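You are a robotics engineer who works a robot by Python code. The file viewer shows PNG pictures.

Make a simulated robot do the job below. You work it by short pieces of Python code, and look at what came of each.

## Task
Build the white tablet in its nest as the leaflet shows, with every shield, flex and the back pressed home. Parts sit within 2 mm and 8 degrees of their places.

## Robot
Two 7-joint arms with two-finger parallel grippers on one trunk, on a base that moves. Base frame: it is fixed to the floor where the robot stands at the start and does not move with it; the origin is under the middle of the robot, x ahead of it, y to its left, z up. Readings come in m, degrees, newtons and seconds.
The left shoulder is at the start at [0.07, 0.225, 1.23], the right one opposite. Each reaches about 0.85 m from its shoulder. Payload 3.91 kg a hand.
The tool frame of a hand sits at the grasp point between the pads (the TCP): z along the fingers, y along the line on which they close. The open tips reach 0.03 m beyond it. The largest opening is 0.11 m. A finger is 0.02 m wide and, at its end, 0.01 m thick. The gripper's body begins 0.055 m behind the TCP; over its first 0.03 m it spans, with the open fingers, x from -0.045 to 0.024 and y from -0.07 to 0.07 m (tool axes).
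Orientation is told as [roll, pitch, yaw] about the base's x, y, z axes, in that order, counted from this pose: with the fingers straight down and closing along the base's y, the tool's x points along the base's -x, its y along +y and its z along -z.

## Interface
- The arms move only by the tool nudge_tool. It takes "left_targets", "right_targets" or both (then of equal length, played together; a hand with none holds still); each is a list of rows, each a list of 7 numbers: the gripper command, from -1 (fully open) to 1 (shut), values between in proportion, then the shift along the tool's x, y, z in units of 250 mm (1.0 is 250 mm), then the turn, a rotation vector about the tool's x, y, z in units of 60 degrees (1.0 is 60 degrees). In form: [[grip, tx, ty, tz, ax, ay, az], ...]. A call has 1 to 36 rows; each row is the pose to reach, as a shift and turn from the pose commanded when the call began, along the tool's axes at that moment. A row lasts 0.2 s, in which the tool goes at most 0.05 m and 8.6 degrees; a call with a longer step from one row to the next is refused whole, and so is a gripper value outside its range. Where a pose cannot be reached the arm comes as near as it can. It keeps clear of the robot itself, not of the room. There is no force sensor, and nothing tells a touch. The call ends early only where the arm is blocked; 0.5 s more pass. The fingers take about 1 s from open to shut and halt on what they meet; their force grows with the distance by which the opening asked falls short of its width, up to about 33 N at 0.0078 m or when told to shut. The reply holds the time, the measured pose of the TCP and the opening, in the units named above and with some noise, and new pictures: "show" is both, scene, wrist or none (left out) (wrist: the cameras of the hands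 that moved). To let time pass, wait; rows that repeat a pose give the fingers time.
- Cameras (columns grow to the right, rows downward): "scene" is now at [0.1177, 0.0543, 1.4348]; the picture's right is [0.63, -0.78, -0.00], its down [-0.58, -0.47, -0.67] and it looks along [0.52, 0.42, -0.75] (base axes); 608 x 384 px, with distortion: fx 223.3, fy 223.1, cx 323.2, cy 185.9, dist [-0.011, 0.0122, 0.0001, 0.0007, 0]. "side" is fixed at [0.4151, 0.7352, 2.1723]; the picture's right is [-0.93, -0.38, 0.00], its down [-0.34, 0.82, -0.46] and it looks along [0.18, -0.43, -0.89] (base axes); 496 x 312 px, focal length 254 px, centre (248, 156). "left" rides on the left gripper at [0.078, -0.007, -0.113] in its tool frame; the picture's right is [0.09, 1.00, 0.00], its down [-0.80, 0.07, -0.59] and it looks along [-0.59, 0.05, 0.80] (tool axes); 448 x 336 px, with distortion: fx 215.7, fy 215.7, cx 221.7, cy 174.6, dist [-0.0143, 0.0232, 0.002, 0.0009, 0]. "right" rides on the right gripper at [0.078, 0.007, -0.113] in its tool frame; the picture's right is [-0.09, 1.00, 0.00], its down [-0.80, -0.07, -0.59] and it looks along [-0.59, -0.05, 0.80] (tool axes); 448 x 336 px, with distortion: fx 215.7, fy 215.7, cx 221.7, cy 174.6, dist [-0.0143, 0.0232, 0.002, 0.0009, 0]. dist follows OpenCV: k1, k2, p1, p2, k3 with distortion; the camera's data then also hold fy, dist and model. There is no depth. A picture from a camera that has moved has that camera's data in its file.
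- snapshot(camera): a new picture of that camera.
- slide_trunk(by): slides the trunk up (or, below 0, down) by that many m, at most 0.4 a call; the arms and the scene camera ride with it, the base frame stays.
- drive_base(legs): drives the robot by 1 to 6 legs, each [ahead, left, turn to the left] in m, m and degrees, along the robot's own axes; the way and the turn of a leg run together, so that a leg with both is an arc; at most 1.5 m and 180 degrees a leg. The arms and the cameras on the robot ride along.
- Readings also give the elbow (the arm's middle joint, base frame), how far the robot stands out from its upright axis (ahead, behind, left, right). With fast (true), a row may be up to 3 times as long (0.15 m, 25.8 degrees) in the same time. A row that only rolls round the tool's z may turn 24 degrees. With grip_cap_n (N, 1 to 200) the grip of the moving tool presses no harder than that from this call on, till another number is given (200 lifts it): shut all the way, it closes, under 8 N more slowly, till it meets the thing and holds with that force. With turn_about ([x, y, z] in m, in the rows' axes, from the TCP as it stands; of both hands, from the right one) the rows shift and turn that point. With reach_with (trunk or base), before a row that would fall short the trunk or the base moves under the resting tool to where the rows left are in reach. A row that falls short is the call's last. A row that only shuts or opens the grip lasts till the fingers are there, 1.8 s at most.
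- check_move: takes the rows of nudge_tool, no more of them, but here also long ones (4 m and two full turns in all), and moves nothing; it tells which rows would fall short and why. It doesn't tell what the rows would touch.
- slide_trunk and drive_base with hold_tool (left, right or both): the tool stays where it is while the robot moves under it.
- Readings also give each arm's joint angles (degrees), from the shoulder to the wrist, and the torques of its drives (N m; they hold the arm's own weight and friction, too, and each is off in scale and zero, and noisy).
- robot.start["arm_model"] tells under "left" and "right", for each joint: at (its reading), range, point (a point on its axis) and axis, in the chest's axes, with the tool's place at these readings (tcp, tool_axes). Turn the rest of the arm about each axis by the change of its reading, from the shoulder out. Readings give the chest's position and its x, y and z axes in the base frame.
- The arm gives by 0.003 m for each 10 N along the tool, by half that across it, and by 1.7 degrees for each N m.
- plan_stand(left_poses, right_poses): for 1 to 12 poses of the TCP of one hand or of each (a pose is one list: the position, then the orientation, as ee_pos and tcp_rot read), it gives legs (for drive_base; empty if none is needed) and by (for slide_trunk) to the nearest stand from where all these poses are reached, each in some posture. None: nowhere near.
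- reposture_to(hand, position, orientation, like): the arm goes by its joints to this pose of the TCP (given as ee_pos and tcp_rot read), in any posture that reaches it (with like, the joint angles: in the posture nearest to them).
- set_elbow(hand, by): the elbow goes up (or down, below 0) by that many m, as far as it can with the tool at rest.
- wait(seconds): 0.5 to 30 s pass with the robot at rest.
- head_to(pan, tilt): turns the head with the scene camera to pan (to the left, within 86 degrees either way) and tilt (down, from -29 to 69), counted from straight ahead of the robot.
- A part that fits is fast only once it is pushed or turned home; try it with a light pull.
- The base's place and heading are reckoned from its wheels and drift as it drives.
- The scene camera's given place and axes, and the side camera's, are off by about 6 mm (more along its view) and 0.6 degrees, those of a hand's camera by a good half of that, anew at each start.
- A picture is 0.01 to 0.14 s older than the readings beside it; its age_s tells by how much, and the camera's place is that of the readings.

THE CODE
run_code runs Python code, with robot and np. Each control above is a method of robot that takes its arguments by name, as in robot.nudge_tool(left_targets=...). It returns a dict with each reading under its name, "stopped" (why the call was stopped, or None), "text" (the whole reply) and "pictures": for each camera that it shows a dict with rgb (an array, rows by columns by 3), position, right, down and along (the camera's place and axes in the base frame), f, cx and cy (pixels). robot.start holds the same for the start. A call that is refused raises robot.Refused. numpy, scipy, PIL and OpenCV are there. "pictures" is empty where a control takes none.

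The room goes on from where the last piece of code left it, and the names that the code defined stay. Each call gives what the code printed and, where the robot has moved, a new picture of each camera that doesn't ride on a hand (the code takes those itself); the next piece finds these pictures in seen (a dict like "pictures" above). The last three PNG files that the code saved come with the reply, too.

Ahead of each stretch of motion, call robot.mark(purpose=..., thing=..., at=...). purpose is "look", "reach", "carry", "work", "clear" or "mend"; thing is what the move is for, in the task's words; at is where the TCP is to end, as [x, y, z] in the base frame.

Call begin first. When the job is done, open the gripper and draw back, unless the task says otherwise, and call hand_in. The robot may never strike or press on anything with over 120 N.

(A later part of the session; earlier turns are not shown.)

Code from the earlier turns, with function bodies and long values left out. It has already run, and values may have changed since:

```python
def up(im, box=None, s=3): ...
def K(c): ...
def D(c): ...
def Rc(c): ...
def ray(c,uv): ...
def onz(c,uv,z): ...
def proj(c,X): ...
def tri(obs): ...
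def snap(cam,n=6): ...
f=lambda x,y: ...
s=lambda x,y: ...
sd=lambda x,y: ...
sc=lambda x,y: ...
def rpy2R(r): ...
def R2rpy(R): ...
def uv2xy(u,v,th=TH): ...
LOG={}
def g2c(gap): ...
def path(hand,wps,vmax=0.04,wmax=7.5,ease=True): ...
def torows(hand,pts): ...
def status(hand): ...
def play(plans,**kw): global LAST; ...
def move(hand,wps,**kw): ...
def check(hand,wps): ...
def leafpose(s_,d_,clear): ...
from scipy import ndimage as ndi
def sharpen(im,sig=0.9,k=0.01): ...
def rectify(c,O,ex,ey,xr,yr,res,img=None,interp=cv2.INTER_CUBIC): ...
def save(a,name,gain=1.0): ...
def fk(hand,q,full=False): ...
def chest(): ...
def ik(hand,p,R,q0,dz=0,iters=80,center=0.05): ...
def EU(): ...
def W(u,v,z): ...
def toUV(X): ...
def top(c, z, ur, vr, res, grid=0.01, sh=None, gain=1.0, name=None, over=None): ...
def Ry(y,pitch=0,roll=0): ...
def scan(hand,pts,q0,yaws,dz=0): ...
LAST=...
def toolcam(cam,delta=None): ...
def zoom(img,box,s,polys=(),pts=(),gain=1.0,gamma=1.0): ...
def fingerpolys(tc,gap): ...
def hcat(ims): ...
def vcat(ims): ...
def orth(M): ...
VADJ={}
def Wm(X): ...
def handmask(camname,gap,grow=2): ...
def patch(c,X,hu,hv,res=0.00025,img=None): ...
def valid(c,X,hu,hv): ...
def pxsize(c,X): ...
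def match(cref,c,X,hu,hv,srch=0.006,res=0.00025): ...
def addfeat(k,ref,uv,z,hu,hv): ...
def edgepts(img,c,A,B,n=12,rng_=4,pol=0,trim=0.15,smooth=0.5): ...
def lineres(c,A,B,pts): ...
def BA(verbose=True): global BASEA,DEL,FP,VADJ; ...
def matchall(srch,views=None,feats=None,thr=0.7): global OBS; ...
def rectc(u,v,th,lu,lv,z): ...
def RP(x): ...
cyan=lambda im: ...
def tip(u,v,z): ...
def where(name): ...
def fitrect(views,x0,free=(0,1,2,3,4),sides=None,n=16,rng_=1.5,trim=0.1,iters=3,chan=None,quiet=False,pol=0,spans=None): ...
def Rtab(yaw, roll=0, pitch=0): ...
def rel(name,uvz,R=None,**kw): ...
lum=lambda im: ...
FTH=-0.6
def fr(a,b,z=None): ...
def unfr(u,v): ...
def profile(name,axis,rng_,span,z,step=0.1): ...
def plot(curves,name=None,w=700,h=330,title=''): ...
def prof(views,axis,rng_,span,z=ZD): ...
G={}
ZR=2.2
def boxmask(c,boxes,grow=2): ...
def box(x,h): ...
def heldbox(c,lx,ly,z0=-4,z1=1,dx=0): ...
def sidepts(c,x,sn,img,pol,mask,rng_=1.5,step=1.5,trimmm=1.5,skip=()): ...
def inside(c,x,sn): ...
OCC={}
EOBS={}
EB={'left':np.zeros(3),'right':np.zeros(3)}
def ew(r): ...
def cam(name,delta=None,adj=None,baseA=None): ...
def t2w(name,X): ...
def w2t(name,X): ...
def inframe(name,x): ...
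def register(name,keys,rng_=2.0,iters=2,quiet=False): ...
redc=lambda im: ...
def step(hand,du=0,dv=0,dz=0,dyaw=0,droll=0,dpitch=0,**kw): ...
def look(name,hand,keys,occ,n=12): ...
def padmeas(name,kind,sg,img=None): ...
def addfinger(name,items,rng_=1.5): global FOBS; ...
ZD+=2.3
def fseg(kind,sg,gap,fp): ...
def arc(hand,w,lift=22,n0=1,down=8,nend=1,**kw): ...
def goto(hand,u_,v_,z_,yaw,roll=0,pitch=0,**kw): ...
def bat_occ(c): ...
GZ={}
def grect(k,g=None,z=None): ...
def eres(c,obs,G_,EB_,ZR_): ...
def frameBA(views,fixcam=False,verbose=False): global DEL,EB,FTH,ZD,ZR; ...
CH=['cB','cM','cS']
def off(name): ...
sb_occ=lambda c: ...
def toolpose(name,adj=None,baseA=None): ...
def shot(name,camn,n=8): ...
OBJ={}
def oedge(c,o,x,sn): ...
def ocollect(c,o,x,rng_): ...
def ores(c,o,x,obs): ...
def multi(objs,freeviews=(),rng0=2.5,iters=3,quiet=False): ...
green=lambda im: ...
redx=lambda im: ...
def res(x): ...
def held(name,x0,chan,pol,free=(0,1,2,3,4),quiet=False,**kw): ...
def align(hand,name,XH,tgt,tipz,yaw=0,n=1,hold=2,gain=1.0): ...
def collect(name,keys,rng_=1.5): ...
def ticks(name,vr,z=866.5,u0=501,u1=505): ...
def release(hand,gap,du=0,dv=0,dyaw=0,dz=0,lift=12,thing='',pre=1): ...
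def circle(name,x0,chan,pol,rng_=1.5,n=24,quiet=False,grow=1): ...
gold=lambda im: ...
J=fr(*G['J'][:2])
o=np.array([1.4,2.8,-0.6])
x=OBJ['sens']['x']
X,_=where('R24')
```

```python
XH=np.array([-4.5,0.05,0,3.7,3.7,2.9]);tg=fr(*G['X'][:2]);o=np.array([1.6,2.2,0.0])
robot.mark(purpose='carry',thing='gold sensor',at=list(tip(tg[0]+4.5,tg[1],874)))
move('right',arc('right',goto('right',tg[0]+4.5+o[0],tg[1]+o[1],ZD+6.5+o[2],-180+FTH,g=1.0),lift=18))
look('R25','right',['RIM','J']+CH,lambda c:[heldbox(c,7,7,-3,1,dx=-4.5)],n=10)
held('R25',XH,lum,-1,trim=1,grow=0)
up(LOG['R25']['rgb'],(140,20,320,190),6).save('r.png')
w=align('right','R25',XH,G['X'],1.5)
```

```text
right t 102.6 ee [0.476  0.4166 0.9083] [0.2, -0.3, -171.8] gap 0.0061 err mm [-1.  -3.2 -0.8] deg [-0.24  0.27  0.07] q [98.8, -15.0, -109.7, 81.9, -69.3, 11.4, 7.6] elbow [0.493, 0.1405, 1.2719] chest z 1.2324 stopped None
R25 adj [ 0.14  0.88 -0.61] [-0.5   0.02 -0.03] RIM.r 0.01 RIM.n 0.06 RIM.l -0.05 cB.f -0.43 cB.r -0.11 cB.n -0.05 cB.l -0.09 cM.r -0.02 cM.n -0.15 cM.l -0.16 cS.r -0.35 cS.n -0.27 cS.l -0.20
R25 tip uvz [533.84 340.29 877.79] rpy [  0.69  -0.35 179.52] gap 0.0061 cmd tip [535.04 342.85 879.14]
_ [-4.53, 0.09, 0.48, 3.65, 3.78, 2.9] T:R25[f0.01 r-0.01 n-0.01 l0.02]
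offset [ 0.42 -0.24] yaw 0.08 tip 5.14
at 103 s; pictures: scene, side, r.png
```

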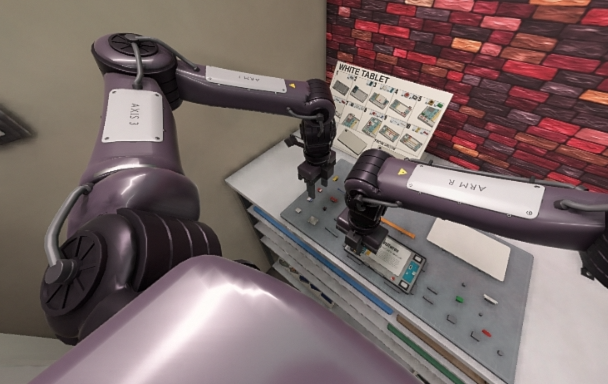

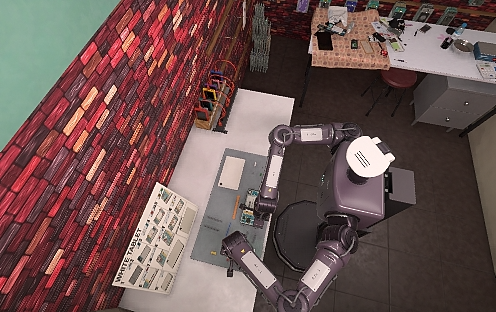

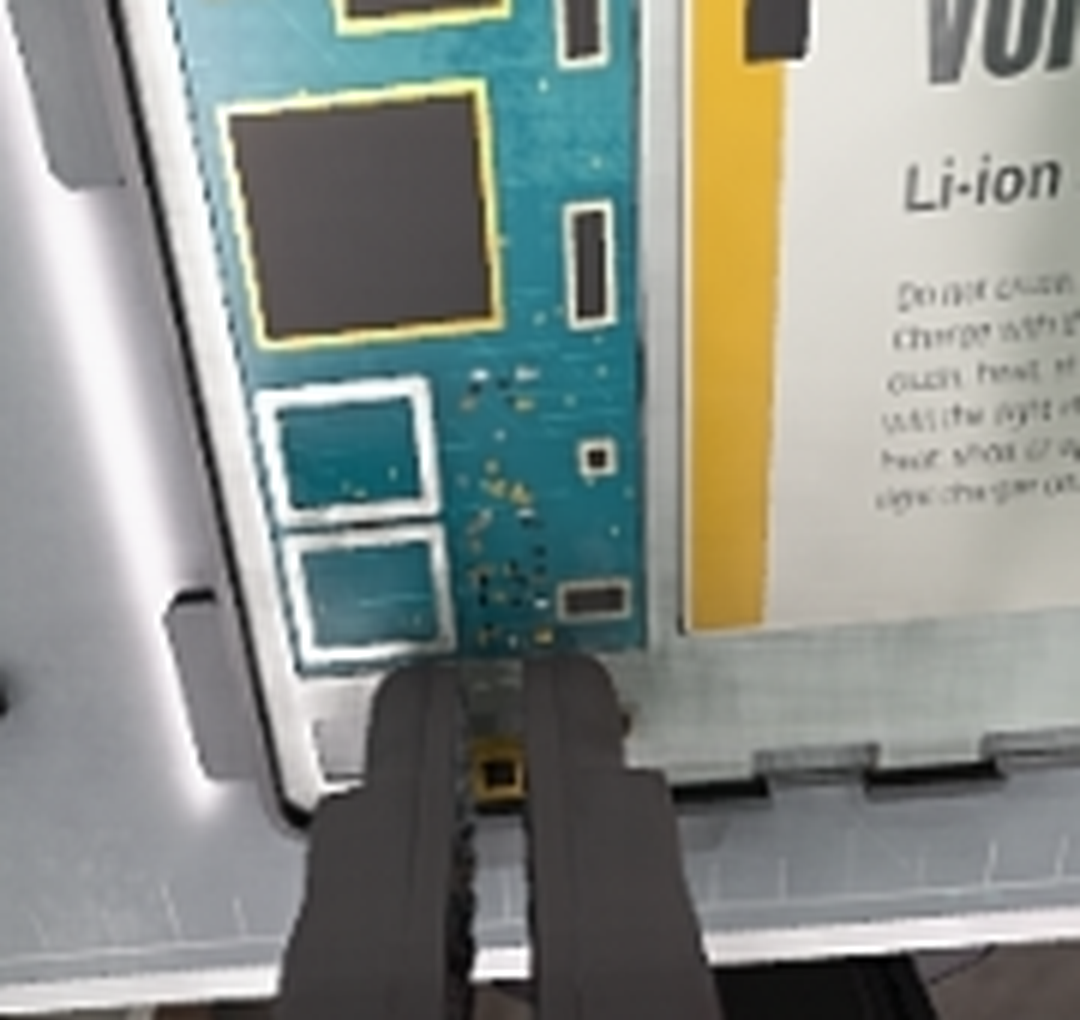

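```python
NEW={'b1':[605.5,324.7,7.2,2.8,0.1],'b2':[583.8,324.7,9.9,2.8,0.1],'bCo':[564,324.8,1.8,1.8,0.1],'b4':[547.1,325.8,2.8,7,0.1],'dC':[529.8,326.2,2.8,6,0.1],'kF':[567,352.8,12,16,0.2],'kN':[550.3,352.8,12,16,0.2]}
VADJ['R25']=np.zeros(6);register('R25',['RIM','J','cB'])
for k,x in NEW.items():
    vs=['R25','L18'] if k!='dC' else ['R1','L1','L18']
    y=fitrect(vs,[x[0],x[1],FTH,x[2],x[3],ZD+x[4]],chan=lum,pol=-1,rng_=2,free=(0,1,3,4),n=8,trim=.2)
    G[k]=np.r_[unfr(y[0],y[1]),y[3],y[4]];GZ[k]=x[4]
BK=list(NEW)
for it in range(2):
    for v in['R25','L18','L17']:
        collect(v,['RIM']+CH+BK+(['J'] if v=='R25' else ['S','SF','SN']),1.3)
    collect('R1',['M','B','SF','S','SN','J','X','RIM','dC'],1.2);collect('L1',['M','B','J','X','RIM','dC'],1.2)
    if it==0: frameBA(['R1','R2','R14','R18','R25','L1','L5','L17','L18','L25'],verbose=True)
register('R25',['RIM','J']+CH+BK);where('R25')
XH=held('R25',XH,lum,-1,trim=1,grow=0,free=(0,1))
w=align('right','R25',XH,G['X'],1.5)
```

```text
R25 adj [-0.06  0.99 -1.07] [-0.67  0.02  0.03] RIM.r 0.03 RIM.n 0.03 RIM.l 0.04 cB.f -0.17 cB.r -0.00 cB.n -0.20 cB.l -0.05
[606.0, 325.49, -0.57, 7.08, 3.06, 872.74] R25.f:8 0.15/0.05 R25.r:8 0.15/0.03 R25.n:8 -0.15/0.12 R25.l:8 -0.05/0.02 L18.f:8 -0.34/0.04 L18.r:8 -0.32/0.08 L18.n:8 0.19/0.04 L18.l:8 0.06/0.08
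[584.15, 325.77, -0.57, 9.86, 3.01, 872.74] R25.f:8 -0.16/0.03 R25.r:8 0.01/0.06 R25.n:8 -0.01/0.02 R25.l:8 0.01/0.07 L18.f:8 0.26/0.05
[564.35, 326.0, -0.57, 1.82, 1.85, 872.74] R25.f:8 -0.00/0.02 R25.r:8 -0.01/0.01 R25.n:8 -0.01/0.01 R25.l:8 -0.00/0.02
[547.42, 327.1, -0.57, 2.72, 6.77, 872.74] R25.f:8 -0.13/0.03 R25.r:8 0.04/0.01 R25.n:8 0.07/0.05 R25.l:8 -0.07/0.01 L18.f:8 0.26/0.04 L18.r:8 -0.07/0.01 L18.n:8 -0.06/0.02 L18.l:5 0.51/0.02
[529.93, 326.73, -0.57, 2.94, 6.82, 872.74] R1.f:8 0.08/0.21 R1.r:8 -0.19/0.01 R1.n:8 -0.10/0.07 R1.l:8 -0.07/0.04 L1.f:8 -0.09/0.01 L1.r:8 0.04/0.02 L1.n:8 0.22/0.01 L1.l:8 0.53/0.03 L18.f:8 -0.01/0.03 L18.r:8 0.12/0.02 L18.n:8 -0.03/0.09 L18.l:8 -0.04/0.05
[567.64, 353.66, -0.57, 11.39, 15.27, 872.84] R25.f:8 0.01/0.07 R25.r:8 0.00/0.11 R25.n:8 -0.00/0.11 R25.l:8 -0.02/0.09
[550.78, 353.8, -0.57, 12.5, 15.4, 872.84] R25.f:8 -0.01/0.08 R25.r:8 -0.01/0.08 R25.n:8 -0.01/0.15 R25.l:8 -0.02/0.04
FTH -0.56 ZD 873.09 ZR 2.79 {'left': ([0.0, 0.11, 0.01], [-0.04, -0.09, 1.78], [-0.09, -0.27, 0.07]), 'right': ([-0.01, -0.11, -0.01], [-2.01, -1.11, -1.36], [-0.25, -0.14, -0.01])}
{'M': [9.22, 66.34, 84.87, 44.81], 'B': [9.14, -7.61, 80.66, 96.59], 'SF': [43.08, -75.38, 16.8, 22.72], 'S': [1.13, -75.4, 56.67, 22.75], 'SN': [-40.83, -75.37, 16.94, 22.71], 'J': [-43.81, 80.29, 9.74, 14.7], 'X': [-43.79, 64.19, 7.65, 7.89], 'RIM': [1.1, 0.4, 107.25, 184.93], 'cB': [17.39, 72.64, 20.47, 24.47], 'cM': [40.19, 64.72, 11.56, 14.59], 'cS': [42.17, 80.73, 7.5, 7.51], 'sBig': [11.4, -69.43, 9.9, 2.79], 'sCo': [-8.7, -69.33, 1.93, 1.83], 'gN': [-40.55, -75.23, 10.08, 14.11], 'gF': [42.95, -75.46, 10.23, 14.26], 'b1': [33.25, 49.8, 7.35, 3.18], 'b2': [11.8, 49.9, 10.06, 3.0], 'bCo': [-8.44, 49.84, 1.84, 1.86], 'b4': [-25.26, 50.8, 2.7, 6.83], 'dC': [-42.55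, 50.35, 2.85, 6.69], 'kF': [-5.4, 77.62, 11.43, 15.33], 'kN': [-22.41, 77.62, 12.59, 15.51]} {'cB': -0.8, 'cM': -1.17, 'cS': -1.13, 'sBig': 0.07, 'sCo': -0.18, 'gN': 2.63, 'gF': 2.19, 'b1': -0.34, 'b2': 1.52, 'bCo': 0.2, 'b4': 0.53, 'dC': 0.57, 'kF': 0.6, 'kN': 0.39}
R1 [-0.1   0.49 -0.35] [-0.    0.03 -0.04] dC.r -0.21 dC.n -0.17
R2 [-0.35 -0.05 -0.06] [-0.01  0.04 -0.11] 
R14 [ 0.53 -0.05 -0.26] [-0.04 -0.02 -0.01] 
R18 [-0.06 -0.31  0.63] [0.14 0.01 0.1 ] sBig.f -0.18 sBig.n -0.23
R25 [-0.15  0.62  0.2 ] [-0.22  0.03  0.05] cS.r -0.22 b1.n 0.18 b2.f 0.17
L1 [-0.11 -0.65 -0.33] [-0.02  0.02 -0.09] M.l 0.30 B.n 0.15 J.n -0.15 X.n 0.15 RIM.l -0.26 dC.r 0.19 dC.l 0.29
L5 [0.07 0.29 0.02] [ 0.02 -0.05 -0.1 ] M.l -0.17 RIM.l 0.16
L17 [ 0.49 -0.09 -1.16] [0.01 0.17 0.04] cM.r 0.18 b1.f -0.28 b1.r -0.35 b1.n -0.26 dC.n 0.15
L18 [ 0.47 -0.83  0.05] [0.02 0.08 0.06] b1.l -0.18 b2.f 0.20 SN.f -0.15
L25 [-0.83  0.28  1.14] [-0.03  0.    0.08] sBig.f 0.17 sBig.n 0.21 sBig.l 0.19
R25 adj [-0.13  0.62  0.22] [-0.21  0.05  0.06] RIM.r -0.00 RIM.n 0.06 RIM.l -0.04 cB.f -0.15 cB.r -0.01 cB.n -0.07 cB.l -0.11 cM.r -0.07 cM.n -0.05 cM.l -0.05 cS.r -0.21 cS.n -0.11 cS.l -0.11 b1.f 0.11 b1.r 0.12 b1.n 0.17 b1.l 0.13 b2.f 0.16 b2.r 0.01 b2.n -0.00 b2.l 0.00 bCo.f -0.01 bCo.r -0.01 bCo.n 0.00 bCo.l -0.01 b4.f -0.09 b4.r 0.03 b4.n -0.00 b4.l 0.00 kF.f -0.02 kF.r 0.03 kF.n 0.00 kF.l -0.04 kN.f -0.01 kN.r -0.02 kN.n 0.03 kN.l 0.02
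R25 tip uvz [533.54 340.21 878.61] rpy [  0.4   -0.33 179.6 ] gap 0.0061 cmd tip [535.04 342.85 879.14]
_ [-4.54, 0.1, 0.0, 3.7, 3.7, 2.9] T:R25[f0.03 r-0.06 n0.03 l-0.04]
offset [ 0.17 -0.26] yaw 0.16 tip 5.52
at 103 s; pictures: none, as the robot has not moved
```

```python
MB=CH+BK
move('right',[step('right',-0.25,0.15,-4.4,0,n=2,hold=1)])
look('R26','right',['RIM','J']+MB,OCC['R25'],n=8)
held('R26',XH,lum,-1,trim=1,grow=0,free=(0,1))
w=align('right','R26',XH,G['X'],1.0)
print(LOG['R25']['last']['right_joint torques'],LAST['right_joint torques'])
```

```text
right t 103.2 ee [0.4774 0.4173 0.9054] [0.2, -0.3, -171.8] gap 0.0061 err mm [ 0.6 -2.6  0.7] deg [-0.24  0.27  0.07] q [98.3, -15.2, -110.1, 81.6, -69.0, 11.1, 7.6] elbow [0.4923, 0.1438, 1.2673] chest z 1.2324 stopped None
R26 adj [-0.86  0.45 -0.17] [-0.1   0.09  0.16] RIM.r -0.03 RIM.n 0.03 RIM.l -0.04 cB.f -0.17 cB.r -0.03 cB.n -0.11 cB.l -0.12 cM.r -0.10 cM.n -0.07 cM.l -0.04 cS.r -0.29 cS.n -0.16 cS.l -0.04 b1.f 0.04 b1.r 0.14 b1.n 0.26 b1.l 0.06 b2.f 0.31 b2.r -0.13 b2.n -0.07 b2.l -0.10 bCo.f -0.04 bCo.r -0.27 bCo.n -0.14 bCo.l 0.09 b4.f -0.14 b4.r 0.10 b4.n -0.03 b4.l -0.08 kF.f -0.10 kF.r -0.02 kF.n -0.08 kF.l -0.02 kN.f -0.01 kN.r 0.04 kN.n 0.04 kN.l -0.08
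R26 tip uvz [533.2  340.33 874.35] rpy [  0.38  -0.35 179.61] gap 0.0061 cmd tip [534.79 343.   874.74]
_ [-4.65, 0.13, 0.0, 3.7, 3.7, 2.9] T:R26[f-0.06 r-0.09 n-0.25 l-0.10]
offset [-0.16 -0.15] yaw 0.17 tip 1.26
[13.09, 2.39, 5.91, -0.96, 0.04, -0.07, 0.05] [12.42, 1.09, 5.61, -1.47, 0.08, -0.04, 0.01]
at 103 s; pictures: scene, side
```

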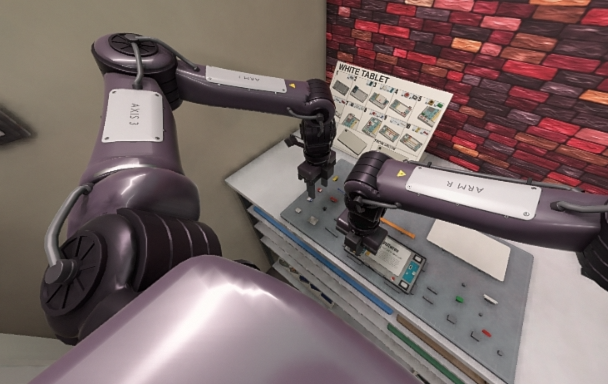

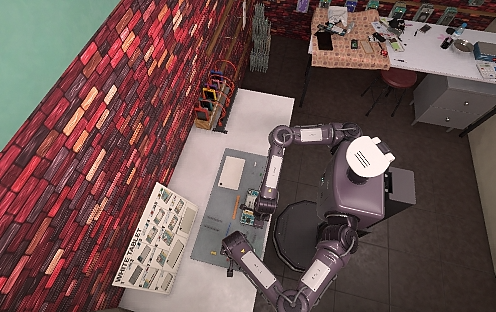

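```python
_reg0=register
def register(name,keys,rng_=2.0,iters=2,quiet=False):
    _reg0(name,keys,rng_,iters,True)
    if not quiet:
        e=eres(cam(name),EOBS[name],G,EB,ZR);m=np.array([np.median(q) for q in e])
        print(name,'adj',(VADJ[name][:3]*1e3).round(2),np.degrees(VADJ[name][3:]).round(2),'edges',len(m),'rms %.2f'%np.sqrt(np.median(m**2)*2.2),' '.join('%s.%s %.2f'%(ob[0],ob[1][0],q) for ob,q in zip(EOBS[name],m) if abs(q)>.3))
release('right',0.0115,thing='gold sensor',pre=0)
look('R27','right',['RIM','J']+MB,lambda c:[],n=10)
up(LOG['R27']['rgb'],(170,100,280,175),9).save('r.png')
OBJ['_']=dict(x=np.r_[fr(*G['X'][:2]),FTH,3.7,3.7,ZD+0.9],chan=lum,pol=-1,trim=1,grow=0);multi({'_':(['R27'],(0,1,2))});print(unfr(*OBJ['_']['x'][:2])-G['X'][:2])
```

```text
right t 105.3 ee [0.4761 0.417  0.9165] [0.3, -0.4, -171.8] gap 0.0111 err mm [-0.7 -2.9 -0.2] deg [-0.35  0.35  0.07] q [99.5, -14.9, -108.8, 82.1, -70.1, 12.0, 7.7] elbow [0.4922, 0.142, 1.2718] chest z 1.2324 stopped None
R27 adj [-0.49  0.32 -0.01] [-0.04  0.03  0.11] edges 38 rms 0.08 b1.n 0.30
R27 tip uvz [533.33 340.4  886.32] rpy [  0.43  -0.29 179.55] gap 0.0111 cmd tip [534.79 343.   886.74]
_ [528.19, 341.21, 0.31, 3.7, 3.7, 873.99] R27[f-0.02 r-0.01 n-0.01 l-0.02]
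[-0.66230622  0.57871954]
at 105 s; pictures: scene, side, r.png
```

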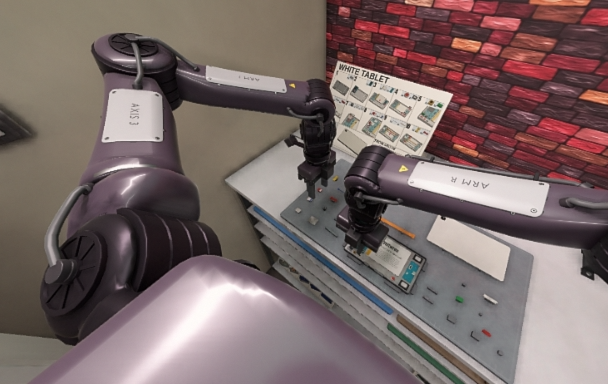

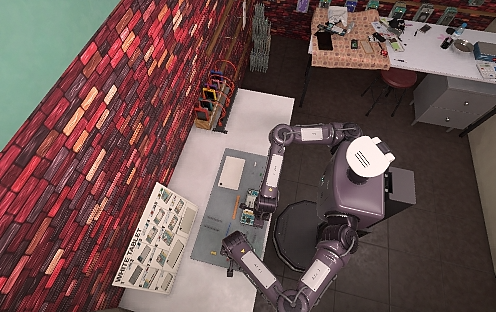

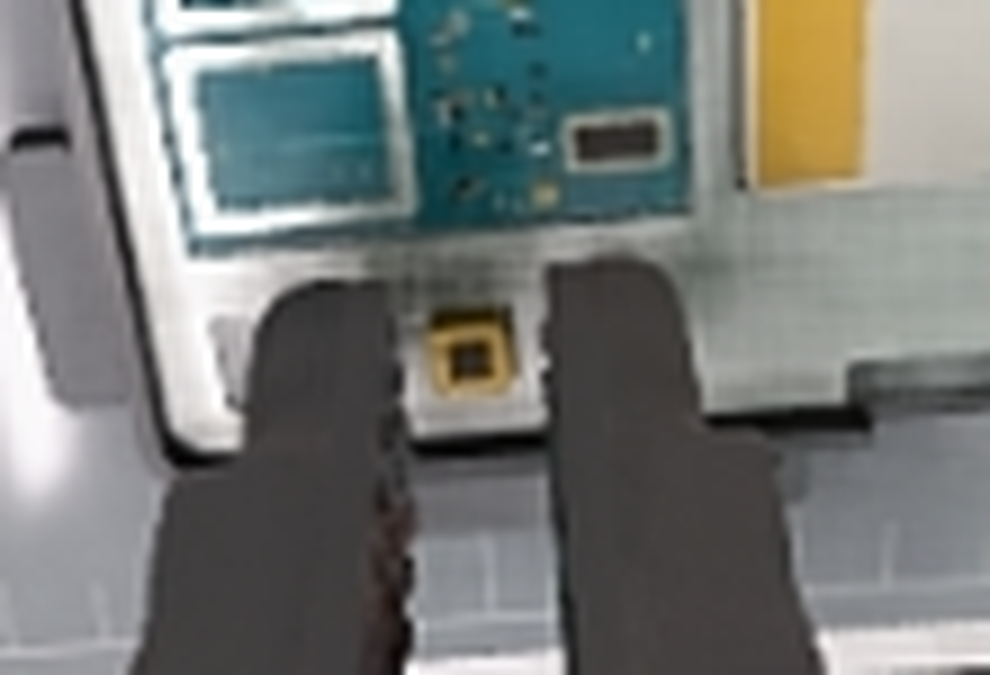

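```python
o=np.array([1.5,2.8,-0.7]);x=OBJ['jack']['x']
robot.mark(purpose='reach',thing='green jack',at=list(tip(x[0],x[1],876.5)))
move('right',arc('right',goto('right',x[0]+o[0],x[1]+o[1],886+o[2],-90+x[2],g=g2c(0.017)),lift=16),grip_cap_n=200)
shot('R28','right',10);where('R28')
multi({'jack':(['R2','R3','R9','R10','R23','R24','R28'],range(7))},['R28'])
print(w2t('R28',OBJ['jack']['x'][[0,1,5]]))
ticks('R28',(95,160),z=867.3)
up(LOG['R28']['rgb'],(120,20,340,200),5).save('r.png')
```

```text
right t 109.3 ee [0.5583 0.1748 0.9148] [-0.2, -0.2, -77.2] gap 0.0168 err mm [-1.5 -1.  -0.5] deg [-0.24  0.15  0.  ] q [114.0, 25.3, -128.1, 112.7, -57.2, 10.0, -101.4] elbow [0.4997, -0.0701, 1.3284] chest z 1.2284 stopped None
R28 tip uvz [578.36  87.59 885.12] rpy [ -0.1   -0.18 -85.94] gap 0.0168 cmd tip [579.92  89.11 885.3 ]
jack [578.41, 86.29, 4.13, 8.9, 14.17, 878.47, 1.64] R2[f0.18 r0.20 n-0.25 l-0.17] R3[f-0.15 r-0.08 n-0.06 l0.14] R9[f0.00 r-0.05 n0.10 l-0.00] R10[f-0.07 r-0.12 n0.02 l-0.15] R23[f0.02 r0.10 n-0.04 l0.09] R24[f0.00 r0.17 n0.05 l0.13] R28[f0.04 r-0.18 n0.06 l-0.19]
R28 [-0.5  -1.37 -0.07] [ 0.    0.01 -0.  ]
[ 0.7668674  -0.05771696 -6.57441765]
R28 [101.6 111.3 121.2 141.3 151.1] pitch 9.938 rms 0.11 z 866.29
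at 109 s; pictures: scene, side, r.png
```

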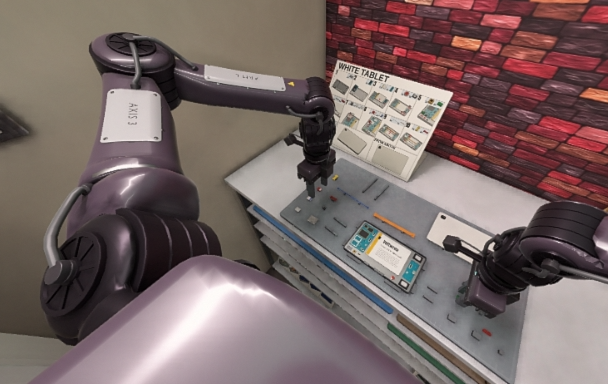

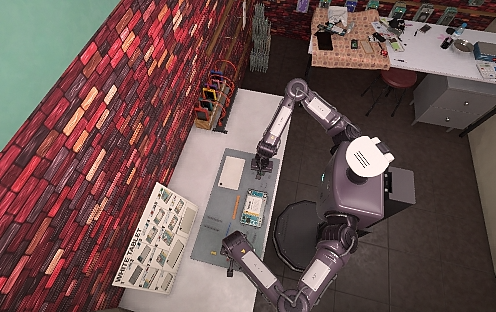

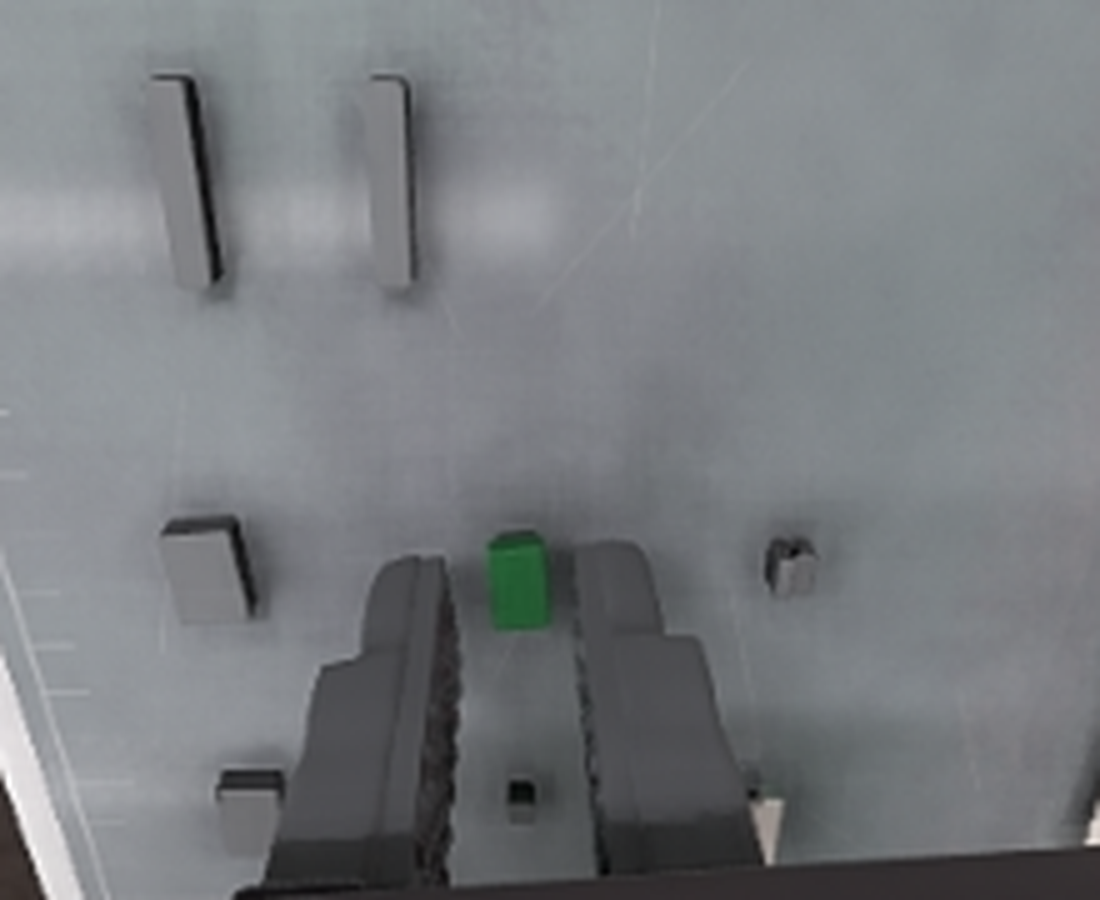

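```python
move('right',[step('right',0.6,0,-8.9,n=2,hold=1)])
shot('R29','right',8);where('R29')
multi({'jack':(['R2','R3','R9','R10','R23','R24','R28','R29'],range(7))},['R28','R29'],quiet=True);where('R29')
print(OBJ['jack']['x'],w2t('R29',OBJ['jack']['x'][[0,1,5]]))
```

```text
right t 110.0 ee [0.5602 0.1748 0.9065] [-0.2, -0.2, -77.3] gap 0.0168 err mm [-0.2 -1.1  0.1] deg [-0.24  0.15 -0.1 ] q [112.8, 24.7, -128.5, 111.9, -56.6, 9.2, -101.6] elbow [0.5069, -0.0648, 1.3245] chest z 1.2284 stopped None
R29 tip uvz [579.07  87.74 876.6 ] rpy [ -0.14  -0.16 -86.04] gap 0.0168 cmd tip [580.52  89.11 876.4 ]
R29 tip uvz [578.21  86.85 876.12] rpy [ -0.15  -0.15 -86.04] gap 0.0168 cmd tip [580.52  89.11 876.4 ]
[578.41510722  86.29663185   4.19371888   8.87061626  14.20945649 878.52677008   1.76509808] [ 0.16077542 -0.56762147  2.40877641]
at 110 s; pictures: scene, side
```

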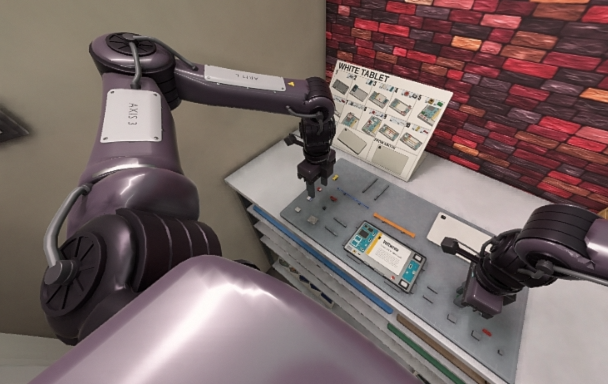

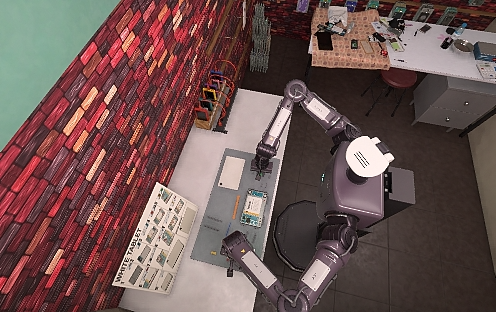

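```python
move('right',[dict(g=1.0)],grip_cap_n=8)
tg=fr(*G['J'][:2]);o=np.array([1.5,2.6,0.3])
robot.mark(purpose='carry',thing='green jack',at=list(tip(tg[0],tg[1],877.5)))
move('right',arc('right',goto('right',tg[0]+o[0],tg[1]+0.5+o[1],ZD+7.5+o[2],-90+FTH,g=1.0),lift=18))
look('R30','right',['RIM']+MB,lambda c:[heldbox(c,14.5,9,-2.3,2,dx=-0.5)],n=10)
XH=held('R30',[0,-0.5,0,8.9,14.2,2.25,1.76],green,1,free=(1,4),grow=0,sides=['left','right'])
up(LOG['R30']['rgb'],(170,60,330,190),7).save('r.png')
w=align('right','R30',XH[:6],G['J'],4.8)
top(cam('R30'),ZD/1e3,(0.515,0.56),(0.315,0.38),0.00006,0.01,name='r2.png',gain=1.3);
```

```text
right t 111.2 ee [0.56   0.1743 0.9062] [-0.1, -0.2, -77.3] gap 0.0086 err mm [-0.4 -1.6 -0.2] deg [-0.22  0.05 -0.1 ] q [112.8, 24.8, -128.5, 112.0, -56.6, 9.0, -101.6] elbow [0.5029, -0.0653, 1.3261] chest z 1.2284 stopped None
right t 114.3 ee [0.4671 0.4337 0.9111] [-0.2, -0.3, -81.7] gap 0.0086 err mm [-2.9 -2.2  0.2] deg [-0.33  0.16  0.16] q [103.9, -20.1, -113.9, 80.3, -63.8, 17.5, -78.4] elbow [0.4758, 0.1654, 1.291] chest z 1.2306 stopped None
R30 adj [ 1.4   0.01 -0.49] [-1.03  0.61  0.07] edges 29 rms 0.18 RIM.f 0.35 b1.n 0.74 b1.l 0.67 b2.f 1.10 b2.r 0.90 b2.n -0.46
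R30 tip uvz [528.63 357.52 880.17] rpy [ -0.84  -1.23 -90.35] gap 0.0086 cmd tip [530.48 359.82 880.89]
_ [0.0, -1.67, 0.0, 8.9, 16.24, 2.25, 1.76] T:R30[l-0.01 r-0.21]
offset [-0.32 -0.82] yaw 0.20 tip 7.08
at 114 s; pictures: scene, side, r.png, r2.png
```

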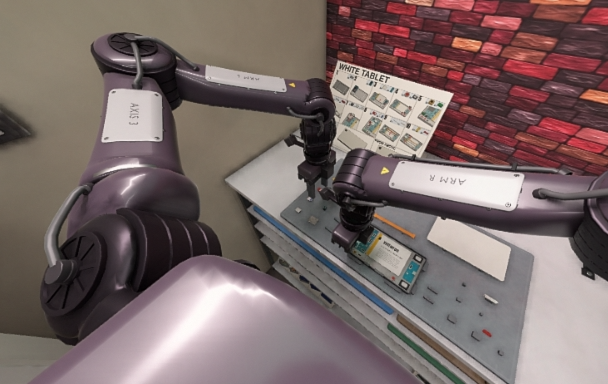

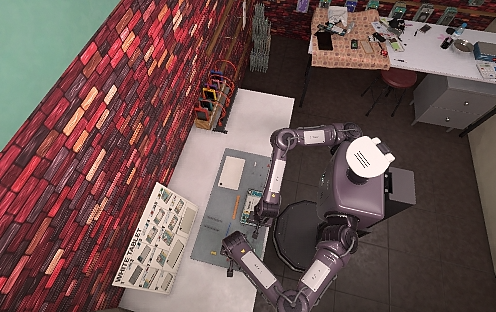

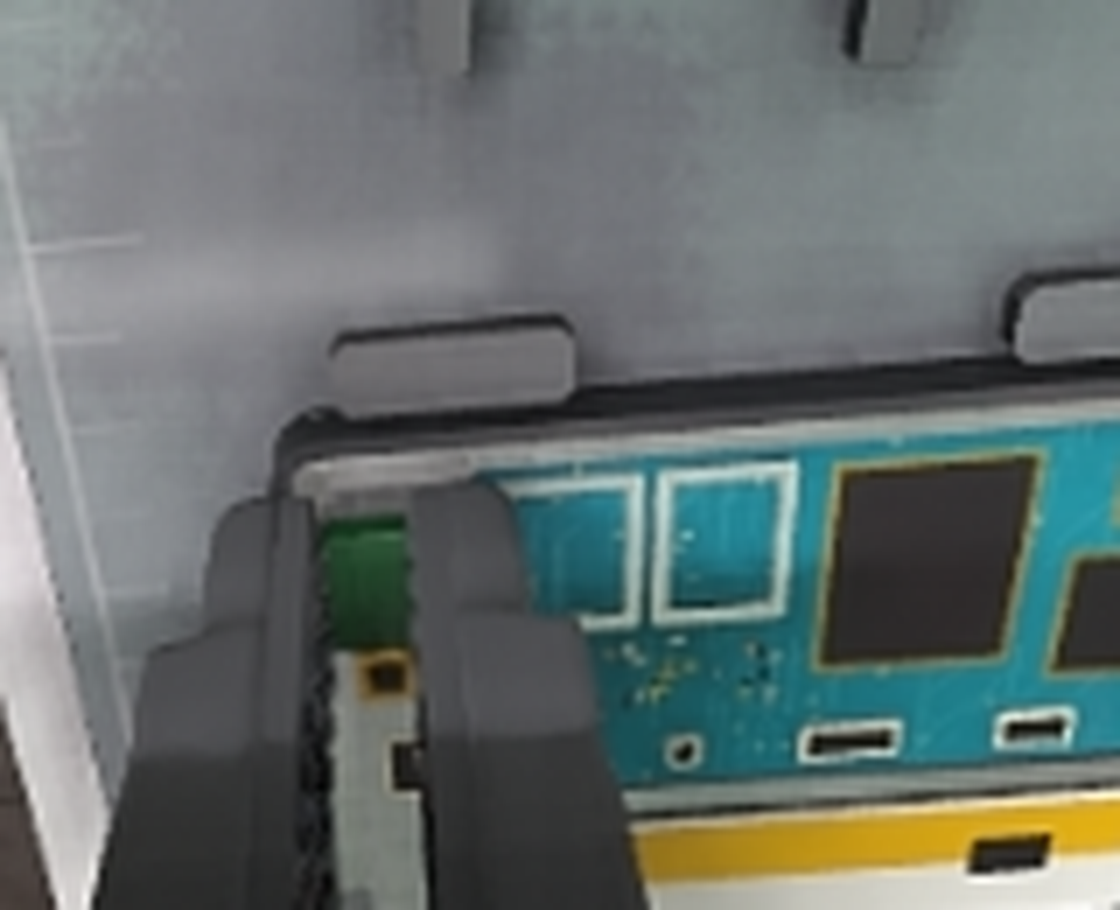

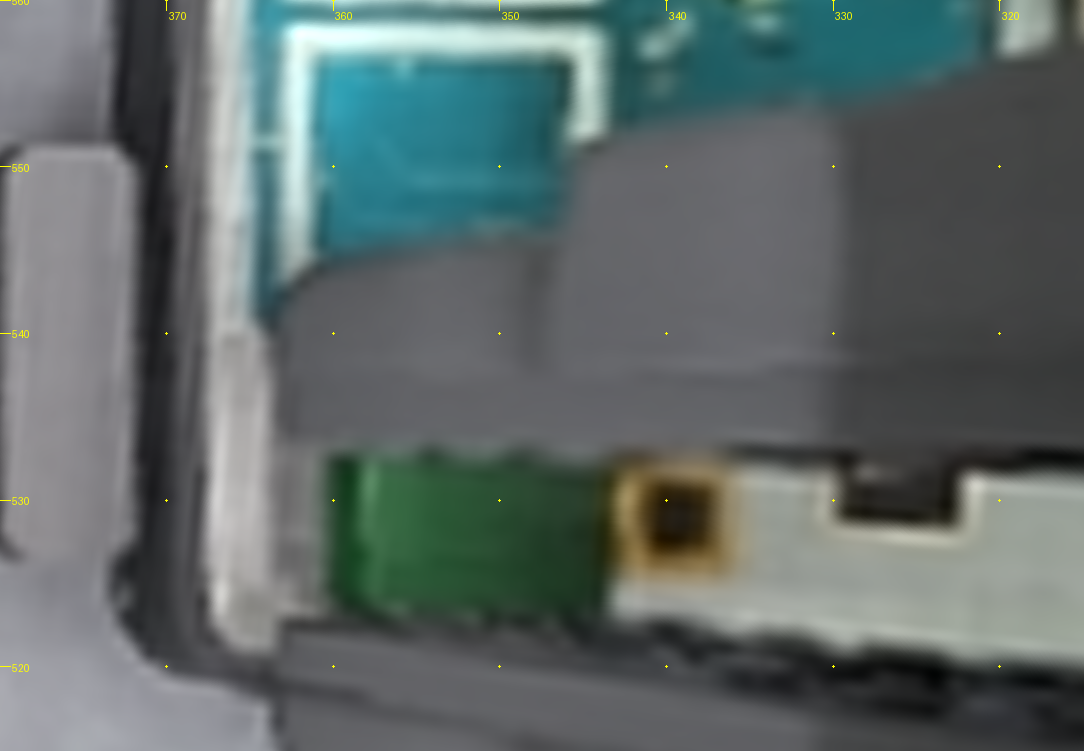

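```python
for k in['b1','b2','bCo','b4']: GZ[k]=0.1
VADJ['R30']=np.zeros(6);register('R30',['RIM']+CH+['kF','kN'])
G['sL']=np.r_[G['X'][:2]+[0,0.5],3.7,3.7];GZ['sL']=2.2
for it in range(2):
    for v in['R30','R25','R27']: collect(v,['RIM']+MB+(['sL'] if v!='R25' else []),1.8 if it==0 else 1.2)
    collect('L18',['RIM','S','SF','SN']+MB,1.2)
    if it==1: pass
    frameBA(['R1','R2','R25','R27','R30','L1','L5','L18'],verbose=it==1) 
print(G['sL'][:2]-G['X'][:2],GZ['sL'])
```

```text
R30 adj [ 1.26 -0.63 -1.25] [-0.39  0.22  0.17] edges 20 rms 0.14 RIM.f 0.35 RIM.l 0.30
FTH -0.54 ZD 873.04 ZR 3.25 {'left': ([-0.01, -0.07, 0.09], [-0.09, -0.1, 1.75], [-0.09, -0.25, 0.07]), 'right': ([0.0, -0.13, -0.07], [-2.02, -1.11, -1.34], [-0.25, -0.14, -0.01])}
{'M': [9.22, 66.33, 84.87, 44.8], 'B': [9.13, -7.63, 80.68, 96.55], 'SF': [43.09, -75.43, 16.83, 22.69], 'S': [1.12, -75.41, 56.64, 22.76], 'SN': [-40.85, -75.38, 16.87, 22.68], 'J': [-43.83, 80.29, 9.74, 14.7], 'X': [-43.8, 64.18, 7.64, 7.85], 'RIM': [1.09, 0.41, 107.29, 185.07], 'cB': [17.43, 72.67, 20.57, 24.54], 'cM': [40.29, 64.68, 11.67, 14.67], 'cS': [42.25, 80.65, 7.66, 7.64], 'b1': [33.37, 49.8, 7.1, 2.99], 'b2': [11.48, 49.84, 9.81, 2.92], 'bCo': [-8.45, 49.82, 1.83, 1.79], 'b4': [-25.2, 50.82, 2.71, 6.76], 'dC': [-42.52, 50.33, 2.89, 6.74], 'kF': [-5.43, 77.66, 11.51, 15.41], 'kN': [-22.4, 77.64, 12.59, 15.54], 'sL': [-43.79, 64.68, 3.92, 3.8]} {'cB': -0.77, 'cM': -0.91, 'cS': -0.87, 'b1': 0.15, 'b2': 0.41, 'bCo': 0.12, 'b4': 0.68, 'dC': 0.72, 'kF': 0.45, 'kN': 0.39, 'sL': 2.41}
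FTH -0.53 ZD 872.77 ZR 3.44 {'left': ([-0.01, -0.09, 0.09], [-0.33, -0.1, 1.59], [-0.09, -0.14, 0.07]), 'right': ([0.01, -0.15, -0.08], [-1.95, -1.24, -1.3], [-0.28, -0.17, -0.04])}
{'M': [9.23, 66.37, 85.0, 44.82], 'B': [9.16, -7.71, 80.79, 96.69], 'SF': [43.17, -75.62, 16.84, 22.71], 'S': [1.13, -75.59, 56.7, 22.77], 'SN': [-40.9, -75.56, 16.87, 22.7], 'J': [-43.91, 80.33, 9.74, 14.69], 'X': [-43.88, 64.21, 7.63, 7.84], 'RIM': [1.1, 0.36, 107.5, 185.42], 'cB': [17.44, 72.72, 20.62, 24.58], 'cM': [40.35, 64.7, 11.69, 14.68], 'cS': [42.32, 80.69, 7.68, 7.64], 'b1': [33.41, 49.81, 7.11, 2.99], 'b2': [11.47, 49.84, 9.84, 2.93], 'bCo': [-8.34, 49.85, 1.83, 1.79], 'b4': [-25.29, 50.82, 2.72, 6.77], 'dC': [-42.61, 50.34, 2.91, 6.75], 'kF': [-5.48, 77.73, 11.54, 15.44], 'kN': [-22.5, 77.71, 12.63, 15.59], 'sL': [-44.0, 64.73, 3.86, 3.79]} {'cB': -0.68, 'cM': -0.74, 'cS': -0.64, 'b1': 0.27, 'b2': 0.38, 'bCo': 0.67, 'b4': 0.69, 'dC': 0.73, 'kF': 0.46, 'kN': 0.37, 'sL': 2.23}
R1 [-0.16  0.52 -0.29] [ 0.03  0.02 -0.02] dC.r -0.16
R2 [-0.32 -0.18 -0.03] [-0.01  0.02 -0.12] 
R25 [-0.07  0.55  0.37] [-0.08  0.01  0.04] b2.f -0.26
R27 [-0.42  0.24  0.17] [0.08 0.02 0.1 ] sL.n 0.18
R30 [ 0.82 -0.39 -1.17] [-0.11 -0.05  0.06] b1.f 0.17 b1.r 0.38 b1.n 0.18 b1.l 0.25 b2.f 0.25 b2.r 0.32 b2.l 0.23
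L1 [-0.22 -0.51  0.09] [-0.04  0.03 -0.06] M.l 0.33 J.n -0.16 RIM.l -0.29 dC.r 0.22 dC.l 0.28
L5 [0.03 0.5  0.2 ] [ 0.01 -0.04 -0.08] M.l -0.18 RIM.l 0.18
L18 [ 0.65 -0.83  0.18] [0.01 0.13 0.1 ] cB.f 0.22 cB.n 0.15 cS.r 0.19 cS.n 0.21 b1.l -0.21 b2.f 0.34
[-0.11804733  0.52396492] 2.229590646074294
at 114 s; pictures: none, as the robot has not moved
```

```python
def tprof(name,axis,rng_,span,z,chan=lum):
    c=cam(name);g=chan(c['rgbf']);xs=np.arange(*rng_,.1);ts=np.linspace(*span,15)
    pts=np.array([[[x,t,z] if axis=='u' else [t,x,z] for t in ts] for x in xs])/1e3
    q=proj(c,Wm(pts.reshape(-1,3)));val=ndi.map_coordinates(g,[q[:,1],q[:,0]],order=3).reshape(len(xs),-1).mean(1);return xs,val,name
gch=lambda im:im[...,1]
vcat([plot([tprof('T:R30','v',(-11,12),(-3.2,-1.5),2.3,gch),tprof('T:R30','v',(-11,12),(-1,3),2.3,gch),tprof('T:R29','v',(-11,12),(-3,3),2.3,gch),tprof('T:R29','v',(-11,12),(-3,3),2.3,redc)],w=1100,h=400)]).save('r.png')
where('R30')
```

```text
R30 tip uvz [528.42 357.63 879.49] rpy [ -0.05  -0.41 -90.37] gap 0.0086 cmd tip [530.48 359.82 880.89]
at 114 s; pictures: r.png
```

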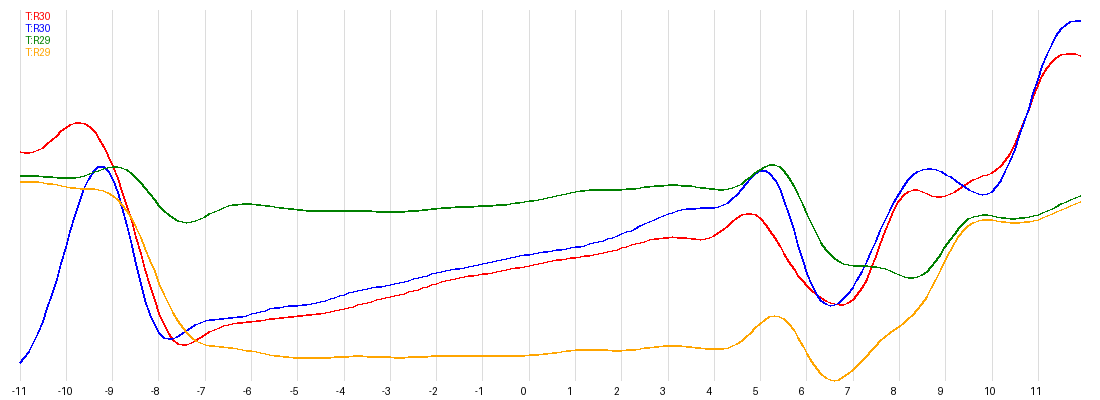

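```python
XH=np.array([0,-1.2,0,8.9,14.1,2.6])
move('right',[align('right','R30',XH,G['J'],5.2,hold=1,gain=0.7)])
look('R31','right',['RIM','sL']+MB,OCC['R30'],n=8)
w=align('right','R31',XH,G['J'],4.8)
print(LOG['R30']['last']['right_joint torques'],LAST['right_joint torques'])
```

```text
offset [-0.42 -0.29] yaw 0.16 tip 6.72
right t 114.8 ee [0.4686 0.435  0.9088] [-0.1, -0.3, -81.7] gap 0.0086 err mm [-1.6 -1.2 -0.6] deg [-0.31  0.06  0.28] q [103.7, -20.3, -114.1, 79.9, -63.7, 17.6, -78.5] elbow [0.4775, 0.1672, 1.2886] chest z 1.2306 stopped None
R31 adj [ 0.43 -0.6   0.3 ] [-0.05  0.02  0.06] edges 33 rms 0.15 dC.l -0.58
R31 tip uvz [529.29 358.38 878.96] rpy [ -0.06  -0.35 -90.38] gap 0.0086 cmd tip [530.77 360.02 879.37]
offset [0.44 0.46] yaw 0.15 tip 6.19
[12.76, 3.91, 5.5, -1.89, 0.05, -0.05, 0.02] [11.89, 2.66, 5.13, -2.4, 0.09, 0.05, -0.02]
at 115 s; pictures: scene, side
```

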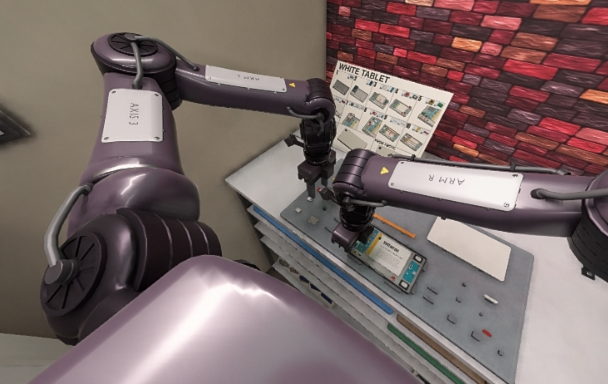

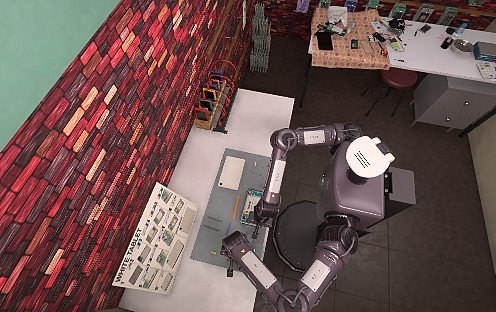

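```python
move('right',[step('right',-0.3,-0.3,-1.4,n=1,hold=1)])
look('R32','right',['RIM','sL']+MB,OCC['R30'],n=8)
w=align('right','R32',XH,G['J'],4.8)
print(LAST['right_joint torques'])
```

```text
right t 115.5 ee [0.4684 0.4325 0.9081] [-0.2, -0.3, -81.7] gap 0.0086 err mm [-1.6 -3.3  0.1] deg [-0.33  0.16  0.28] q [103.5, -20.1, -114.3, 80.1, -63.5, 17.3, -78.5] elbow [0.4769, 0.1647, 1.2879] chest z 1.2306 stopped None
R32 adj [ 0.28 -0.14 -0.84] [-0.04 -0.   -0.01] edges 34 rms 0.13 dC.l -0.44
R32 tip uvz [529.03 356.99 876.79] rpy [ -0.13  -0.4  -90.37] gap 0.0086 cmd tip [530.47 359.72 877.97]
offset [ 0.2  -0.92] yaw 0.17 tip 4.02
[12.71, 3.78, 5.56, -1.92, -0.06, -0.05, 0.1]
at 115 s; pictures: scene, side
```

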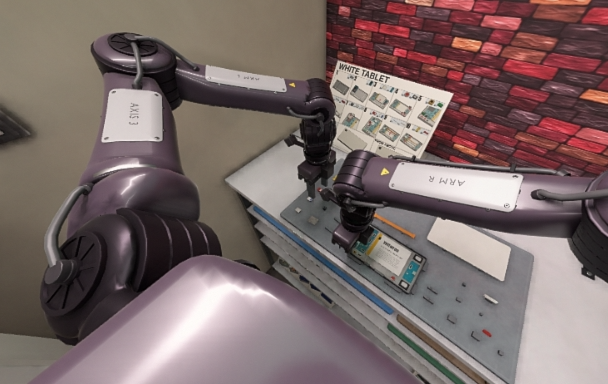

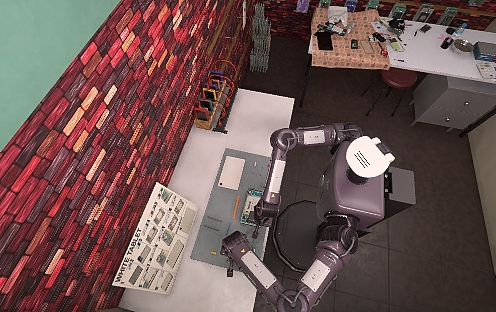

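```python
move('right',[step('right',-0.1,0.6,0.2,n=1,hold=1)])
look('R33','right',['RIM','sL']+MB,OCC['R30'],n=8)
w=align('right','R33',XH,G['J'],4.8)
print(LAST['right_joint torques'])
```

```text
right t 115.9 ee [0.4687 0.433  0.9084] [-0.2, -0.3, -81.7] gap 0.0086 err mm [-1.1 -3.4  0.2] deg [-0.33  0.16  0.28] q [103.6, -20.2, -114.3, 80.0, -63.6, 17.4, -78.5] elbow [0.4769, 0.1647, 1.2879] chest z 1.2306 stopped None
R33 adj [ 0.13 -0.14 -0.94] [-0.16  0.08  0.04] edges 33 rms 0.15 sL.l -0.33 dC.l -0.35
R33 tip uvz [529.33 357.49 877.24] rpy [ -0.13  -0.47 -90.39] gap 0.0086 cmd tip [530.37 360.32 878.17]
offset [ 0.49 -0.42] yaw 0.14 tip 4.47
[12.44, 2.83, 5.29, -2.13, 0.0, 0.01, 0.05]
at 116 s; pictures: scene, side
```

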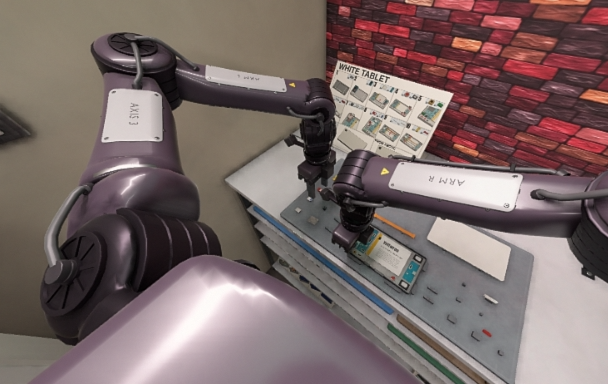

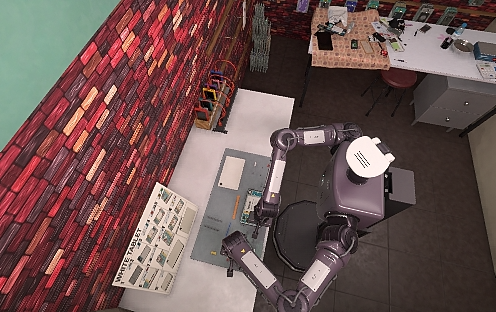

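```python
release('right',0.0145,-0.15,0.1,thing='green jack')
look('R34','right',['RIM','sL']+MB,lambda c:[],n=10)
top(cam('R34'),(ZD+1.5)/1e3,(0.515,0.55),(0.325,0.38),0.00006,0.01,name='r2.png',gain=1.3,over=[RP(grect('J',G['J']+[0,0,-.8,-.8],ZD+1.5))]);
```

```text
right t 118.1 ee [0.4685 0.4352 0.9196] [-0.3, -0.4, -82.2] gap 0.0144 err mm [-1.1 -1.3 -0.6] deg [-0.44  0.24 -0.23] q [104.8, -19.8, -112.9, 80.5, -64.7, 18.3, -78.0] elbow [0.4766, 0.1614, 1.2925] chest z 1.2306 stopped None
R34 adj [ 0.09 -0.58  0.04] [-0.13  0.15 -0.01] edges 36 rms 0.12 dC.l -0.34
R34 tip uvz [529.06 357.99 889.8 ] rpy [ -0.34  -0.45 -90.87] gap 0.0144 cmd tip [530.22 360.42 890.17]
at 118 s; pictures: scene, side, r2.png
```

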